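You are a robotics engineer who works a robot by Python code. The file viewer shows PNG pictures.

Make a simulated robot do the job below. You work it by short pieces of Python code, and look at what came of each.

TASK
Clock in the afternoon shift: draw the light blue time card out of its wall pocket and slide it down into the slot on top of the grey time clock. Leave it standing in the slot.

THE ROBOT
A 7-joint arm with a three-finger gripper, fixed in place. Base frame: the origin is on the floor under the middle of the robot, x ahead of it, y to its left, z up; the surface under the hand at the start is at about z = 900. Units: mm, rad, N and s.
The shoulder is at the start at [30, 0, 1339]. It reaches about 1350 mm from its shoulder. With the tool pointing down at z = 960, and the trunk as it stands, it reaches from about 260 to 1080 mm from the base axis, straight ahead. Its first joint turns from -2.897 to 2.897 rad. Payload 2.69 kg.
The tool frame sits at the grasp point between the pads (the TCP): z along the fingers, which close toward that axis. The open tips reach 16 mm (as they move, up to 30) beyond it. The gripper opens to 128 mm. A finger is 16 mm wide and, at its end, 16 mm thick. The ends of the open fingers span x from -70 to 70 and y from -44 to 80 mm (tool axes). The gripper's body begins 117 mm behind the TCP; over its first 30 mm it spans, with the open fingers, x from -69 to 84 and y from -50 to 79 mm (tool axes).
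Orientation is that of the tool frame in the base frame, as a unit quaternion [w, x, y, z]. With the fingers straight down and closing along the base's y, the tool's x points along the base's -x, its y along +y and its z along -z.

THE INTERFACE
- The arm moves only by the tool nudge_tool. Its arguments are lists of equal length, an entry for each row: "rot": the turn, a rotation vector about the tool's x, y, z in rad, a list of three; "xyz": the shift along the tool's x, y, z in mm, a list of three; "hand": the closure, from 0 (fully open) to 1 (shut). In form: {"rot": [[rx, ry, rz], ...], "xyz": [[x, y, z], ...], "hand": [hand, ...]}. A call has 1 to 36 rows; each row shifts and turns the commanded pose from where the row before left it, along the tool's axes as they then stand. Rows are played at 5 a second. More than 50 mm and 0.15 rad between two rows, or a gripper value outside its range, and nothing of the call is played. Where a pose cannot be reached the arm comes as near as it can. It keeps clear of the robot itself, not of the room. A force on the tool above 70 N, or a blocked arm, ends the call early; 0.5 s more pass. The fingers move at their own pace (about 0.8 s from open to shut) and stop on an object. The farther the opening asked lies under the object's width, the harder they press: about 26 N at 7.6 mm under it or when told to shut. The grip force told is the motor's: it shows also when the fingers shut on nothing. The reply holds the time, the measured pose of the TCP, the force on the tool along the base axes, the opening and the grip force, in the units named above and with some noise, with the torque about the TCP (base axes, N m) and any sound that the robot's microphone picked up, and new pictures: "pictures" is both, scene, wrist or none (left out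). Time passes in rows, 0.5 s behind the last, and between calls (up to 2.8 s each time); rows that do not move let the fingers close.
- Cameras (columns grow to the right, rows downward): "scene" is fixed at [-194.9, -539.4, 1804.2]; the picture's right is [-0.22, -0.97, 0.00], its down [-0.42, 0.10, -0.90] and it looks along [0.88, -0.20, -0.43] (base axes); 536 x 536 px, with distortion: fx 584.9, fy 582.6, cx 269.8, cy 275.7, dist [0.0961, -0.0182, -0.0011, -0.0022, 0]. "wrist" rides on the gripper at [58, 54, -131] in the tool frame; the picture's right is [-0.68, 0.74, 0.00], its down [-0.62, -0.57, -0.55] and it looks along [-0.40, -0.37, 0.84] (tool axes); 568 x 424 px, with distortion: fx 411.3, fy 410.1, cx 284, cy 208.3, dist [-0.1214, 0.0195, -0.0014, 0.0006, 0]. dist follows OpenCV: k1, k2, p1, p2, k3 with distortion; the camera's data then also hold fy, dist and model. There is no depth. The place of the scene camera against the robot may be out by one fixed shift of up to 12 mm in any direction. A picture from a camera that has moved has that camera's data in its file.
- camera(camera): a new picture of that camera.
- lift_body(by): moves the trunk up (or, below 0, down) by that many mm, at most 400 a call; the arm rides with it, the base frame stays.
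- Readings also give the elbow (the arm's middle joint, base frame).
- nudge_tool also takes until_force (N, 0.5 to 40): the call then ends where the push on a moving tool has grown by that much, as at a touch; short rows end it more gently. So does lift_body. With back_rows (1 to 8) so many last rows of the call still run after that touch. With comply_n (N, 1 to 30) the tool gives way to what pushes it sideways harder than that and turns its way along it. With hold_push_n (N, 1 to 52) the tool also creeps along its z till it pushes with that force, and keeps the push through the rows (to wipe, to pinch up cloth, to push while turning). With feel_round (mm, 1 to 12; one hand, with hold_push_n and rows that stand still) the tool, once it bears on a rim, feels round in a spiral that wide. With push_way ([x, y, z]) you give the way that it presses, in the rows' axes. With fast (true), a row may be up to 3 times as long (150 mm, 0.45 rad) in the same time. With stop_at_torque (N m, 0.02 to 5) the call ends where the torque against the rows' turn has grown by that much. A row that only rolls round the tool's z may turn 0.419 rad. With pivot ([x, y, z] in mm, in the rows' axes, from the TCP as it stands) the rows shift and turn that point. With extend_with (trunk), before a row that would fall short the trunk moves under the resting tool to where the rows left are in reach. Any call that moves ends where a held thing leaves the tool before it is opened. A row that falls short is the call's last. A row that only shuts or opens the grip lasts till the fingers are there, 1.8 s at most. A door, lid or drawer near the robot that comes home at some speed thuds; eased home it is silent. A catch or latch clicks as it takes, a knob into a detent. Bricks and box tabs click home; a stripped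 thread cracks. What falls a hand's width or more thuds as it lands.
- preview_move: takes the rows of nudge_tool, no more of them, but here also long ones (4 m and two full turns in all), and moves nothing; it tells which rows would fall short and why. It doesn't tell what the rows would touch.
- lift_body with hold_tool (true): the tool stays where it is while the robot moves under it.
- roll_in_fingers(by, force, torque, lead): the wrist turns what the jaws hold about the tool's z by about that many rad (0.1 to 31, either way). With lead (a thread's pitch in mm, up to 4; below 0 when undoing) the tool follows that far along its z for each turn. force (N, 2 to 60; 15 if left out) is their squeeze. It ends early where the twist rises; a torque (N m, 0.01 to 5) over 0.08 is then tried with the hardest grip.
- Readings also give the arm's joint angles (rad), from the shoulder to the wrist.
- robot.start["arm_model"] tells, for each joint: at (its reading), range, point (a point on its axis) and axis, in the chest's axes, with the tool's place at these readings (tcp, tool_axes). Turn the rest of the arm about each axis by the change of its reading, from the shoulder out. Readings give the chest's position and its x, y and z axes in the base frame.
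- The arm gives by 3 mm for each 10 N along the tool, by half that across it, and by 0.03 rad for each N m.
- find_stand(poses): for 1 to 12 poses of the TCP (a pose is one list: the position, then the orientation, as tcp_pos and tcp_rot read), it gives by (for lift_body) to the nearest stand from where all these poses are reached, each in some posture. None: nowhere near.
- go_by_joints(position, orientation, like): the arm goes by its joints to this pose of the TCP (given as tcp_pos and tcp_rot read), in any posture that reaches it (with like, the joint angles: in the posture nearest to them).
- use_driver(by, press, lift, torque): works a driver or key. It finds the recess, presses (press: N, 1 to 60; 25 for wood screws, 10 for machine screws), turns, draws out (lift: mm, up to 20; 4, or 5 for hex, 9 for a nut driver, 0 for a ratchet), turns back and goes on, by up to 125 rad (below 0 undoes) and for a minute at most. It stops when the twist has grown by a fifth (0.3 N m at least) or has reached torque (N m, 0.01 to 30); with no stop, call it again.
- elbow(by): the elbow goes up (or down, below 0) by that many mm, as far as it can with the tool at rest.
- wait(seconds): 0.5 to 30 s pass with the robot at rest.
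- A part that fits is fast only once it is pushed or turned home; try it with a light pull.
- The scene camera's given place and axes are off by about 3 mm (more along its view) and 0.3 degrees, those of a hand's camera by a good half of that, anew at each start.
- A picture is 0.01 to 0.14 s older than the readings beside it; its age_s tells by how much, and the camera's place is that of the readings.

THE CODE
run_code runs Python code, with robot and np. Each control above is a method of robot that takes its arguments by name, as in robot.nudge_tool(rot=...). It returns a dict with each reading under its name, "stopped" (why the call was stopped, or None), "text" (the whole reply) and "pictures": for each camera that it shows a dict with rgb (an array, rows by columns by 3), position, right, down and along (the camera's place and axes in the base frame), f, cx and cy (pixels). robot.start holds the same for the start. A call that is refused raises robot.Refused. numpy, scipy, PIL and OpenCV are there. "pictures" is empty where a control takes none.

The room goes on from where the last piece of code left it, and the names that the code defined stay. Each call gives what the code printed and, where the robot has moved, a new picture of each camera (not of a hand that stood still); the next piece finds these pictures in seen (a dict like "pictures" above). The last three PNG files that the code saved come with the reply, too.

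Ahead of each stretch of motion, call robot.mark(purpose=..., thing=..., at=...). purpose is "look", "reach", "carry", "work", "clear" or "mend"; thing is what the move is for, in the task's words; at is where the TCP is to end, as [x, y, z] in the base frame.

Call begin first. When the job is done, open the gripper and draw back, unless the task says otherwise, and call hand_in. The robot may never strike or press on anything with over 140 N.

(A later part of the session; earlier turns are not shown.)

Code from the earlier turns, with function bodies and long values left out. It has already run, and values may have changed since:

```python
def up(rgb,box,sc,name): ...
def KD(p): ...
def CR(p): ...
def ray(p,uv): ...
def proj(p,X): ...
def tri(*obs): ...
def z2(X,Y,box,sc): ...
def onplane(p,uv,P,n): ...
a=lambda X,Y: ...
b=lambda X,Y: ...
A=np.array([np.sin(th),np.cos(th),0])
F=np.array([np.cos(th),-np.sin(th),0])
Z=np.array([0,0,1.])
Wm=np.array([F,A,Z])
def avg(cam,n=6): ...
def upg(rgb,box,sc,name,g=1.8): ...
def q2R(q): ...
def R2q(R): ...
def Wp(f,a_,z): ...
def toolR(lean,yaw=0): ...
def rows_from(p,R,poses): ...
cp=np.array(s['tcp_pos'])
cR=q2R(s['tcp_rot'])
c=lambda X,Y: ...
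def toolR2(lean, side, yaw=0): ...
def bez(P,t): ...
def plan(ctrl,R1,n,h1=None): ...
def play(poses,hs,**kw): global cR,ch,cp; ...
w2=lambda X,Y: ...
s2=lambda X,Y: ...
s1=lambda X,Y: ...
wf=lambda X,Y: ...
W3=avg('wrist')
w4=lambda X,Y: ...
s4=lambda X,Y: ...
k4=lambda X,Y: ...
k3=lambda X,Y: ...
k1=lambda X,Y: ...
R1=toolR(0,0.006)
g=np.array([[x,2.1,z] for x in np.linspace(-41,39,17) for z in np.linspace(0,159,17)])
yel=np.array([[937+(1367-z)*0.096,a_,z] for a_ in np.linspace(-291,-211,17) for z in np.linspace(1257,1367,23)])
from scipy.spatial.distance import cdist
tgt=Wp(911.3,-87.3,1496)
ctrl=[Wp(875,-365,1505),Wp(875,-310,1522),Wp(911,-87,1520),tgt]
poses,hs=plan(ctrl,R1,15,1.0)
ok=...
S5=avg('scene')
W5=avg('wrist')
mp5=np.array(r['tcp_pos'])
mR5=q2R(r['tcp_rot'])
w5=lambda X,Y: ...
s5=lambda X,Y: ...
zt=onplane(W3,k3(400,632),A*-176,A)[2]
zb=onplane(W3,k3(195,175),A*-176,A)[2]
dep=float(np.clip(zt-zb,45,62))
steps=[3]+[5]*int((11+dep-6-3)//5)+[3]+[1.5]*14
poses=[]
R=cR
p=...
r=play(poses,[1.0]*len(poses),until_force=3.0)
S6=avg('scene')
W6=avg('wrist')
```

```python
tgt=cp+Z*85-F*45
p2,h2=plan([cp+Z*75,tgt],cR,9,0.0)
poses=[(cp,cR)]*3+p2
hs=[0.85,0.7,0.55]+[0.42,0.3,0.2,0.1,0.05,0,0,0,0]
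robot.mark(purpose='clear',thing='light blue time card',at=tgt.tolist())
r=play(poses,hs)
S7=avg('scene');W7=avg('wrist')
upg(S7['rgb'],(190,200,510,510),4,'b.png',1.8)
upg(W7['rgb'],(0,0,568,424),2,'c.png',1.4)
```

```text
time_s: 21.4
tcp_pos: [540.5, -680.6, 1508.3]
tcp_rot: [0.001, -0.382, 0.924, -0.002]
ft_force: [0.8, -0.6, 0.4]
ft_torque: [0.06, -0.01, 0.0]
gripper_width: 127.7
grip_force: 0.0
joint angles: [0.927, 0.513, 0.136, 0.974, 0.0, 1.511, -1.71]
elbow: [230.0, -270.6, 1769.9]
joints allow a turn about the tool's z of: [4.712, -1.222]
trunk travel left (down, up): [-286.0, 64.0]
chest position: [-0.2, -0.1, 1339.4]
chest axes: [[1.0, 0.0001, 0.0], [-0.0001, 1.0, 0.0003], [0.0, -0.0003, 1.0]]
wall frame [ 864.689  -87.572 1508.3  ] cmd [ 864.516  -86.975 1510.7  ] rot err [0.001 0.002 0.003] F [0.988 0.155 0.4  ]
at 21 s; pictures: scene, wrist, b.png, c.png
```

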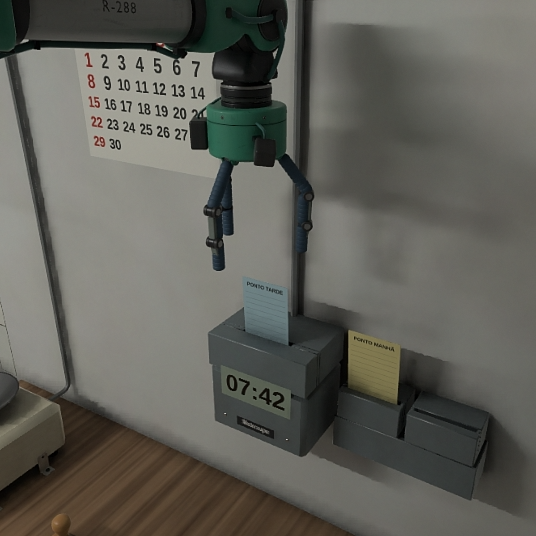

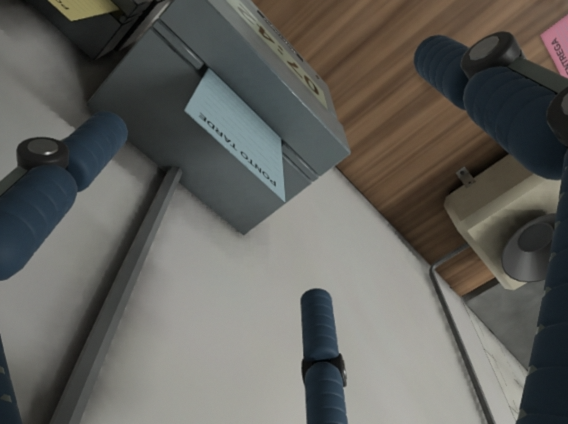

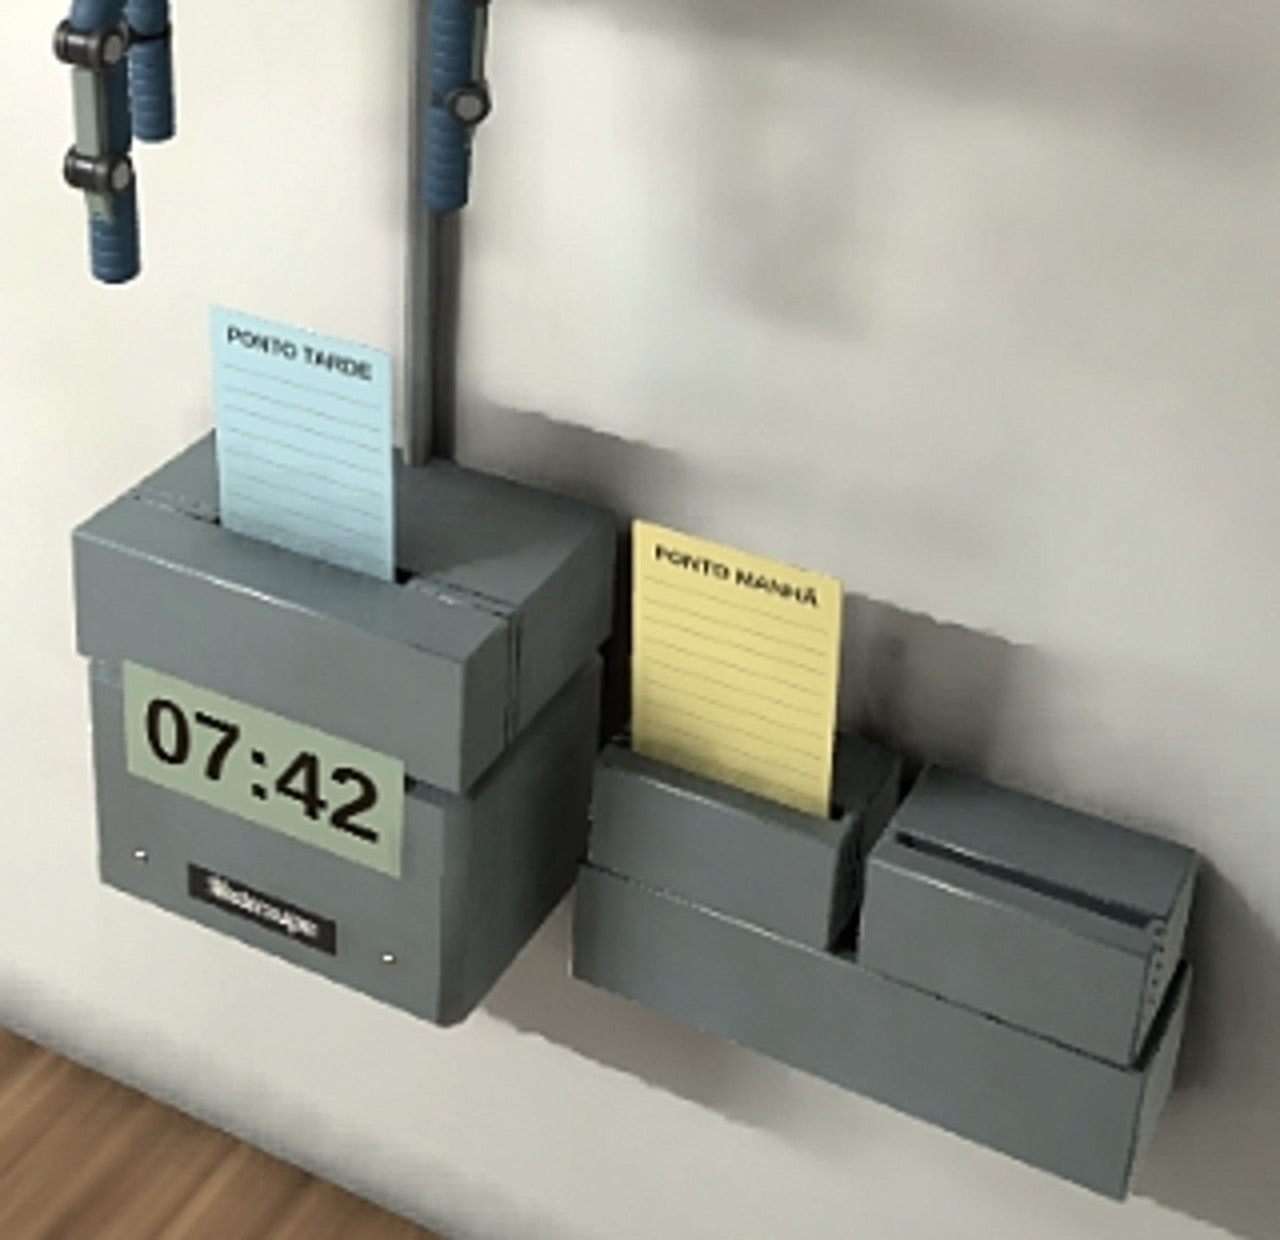

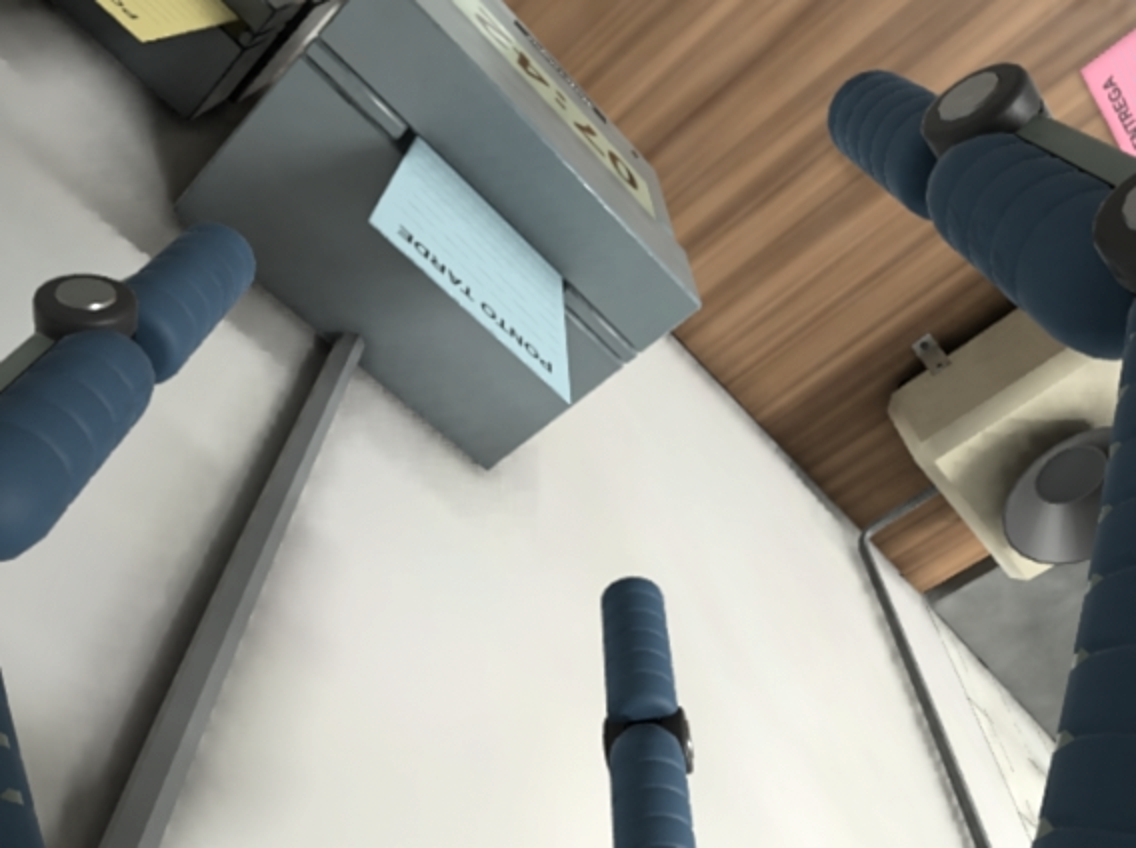

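Request:
hand_in()

```text
Handed in.
```

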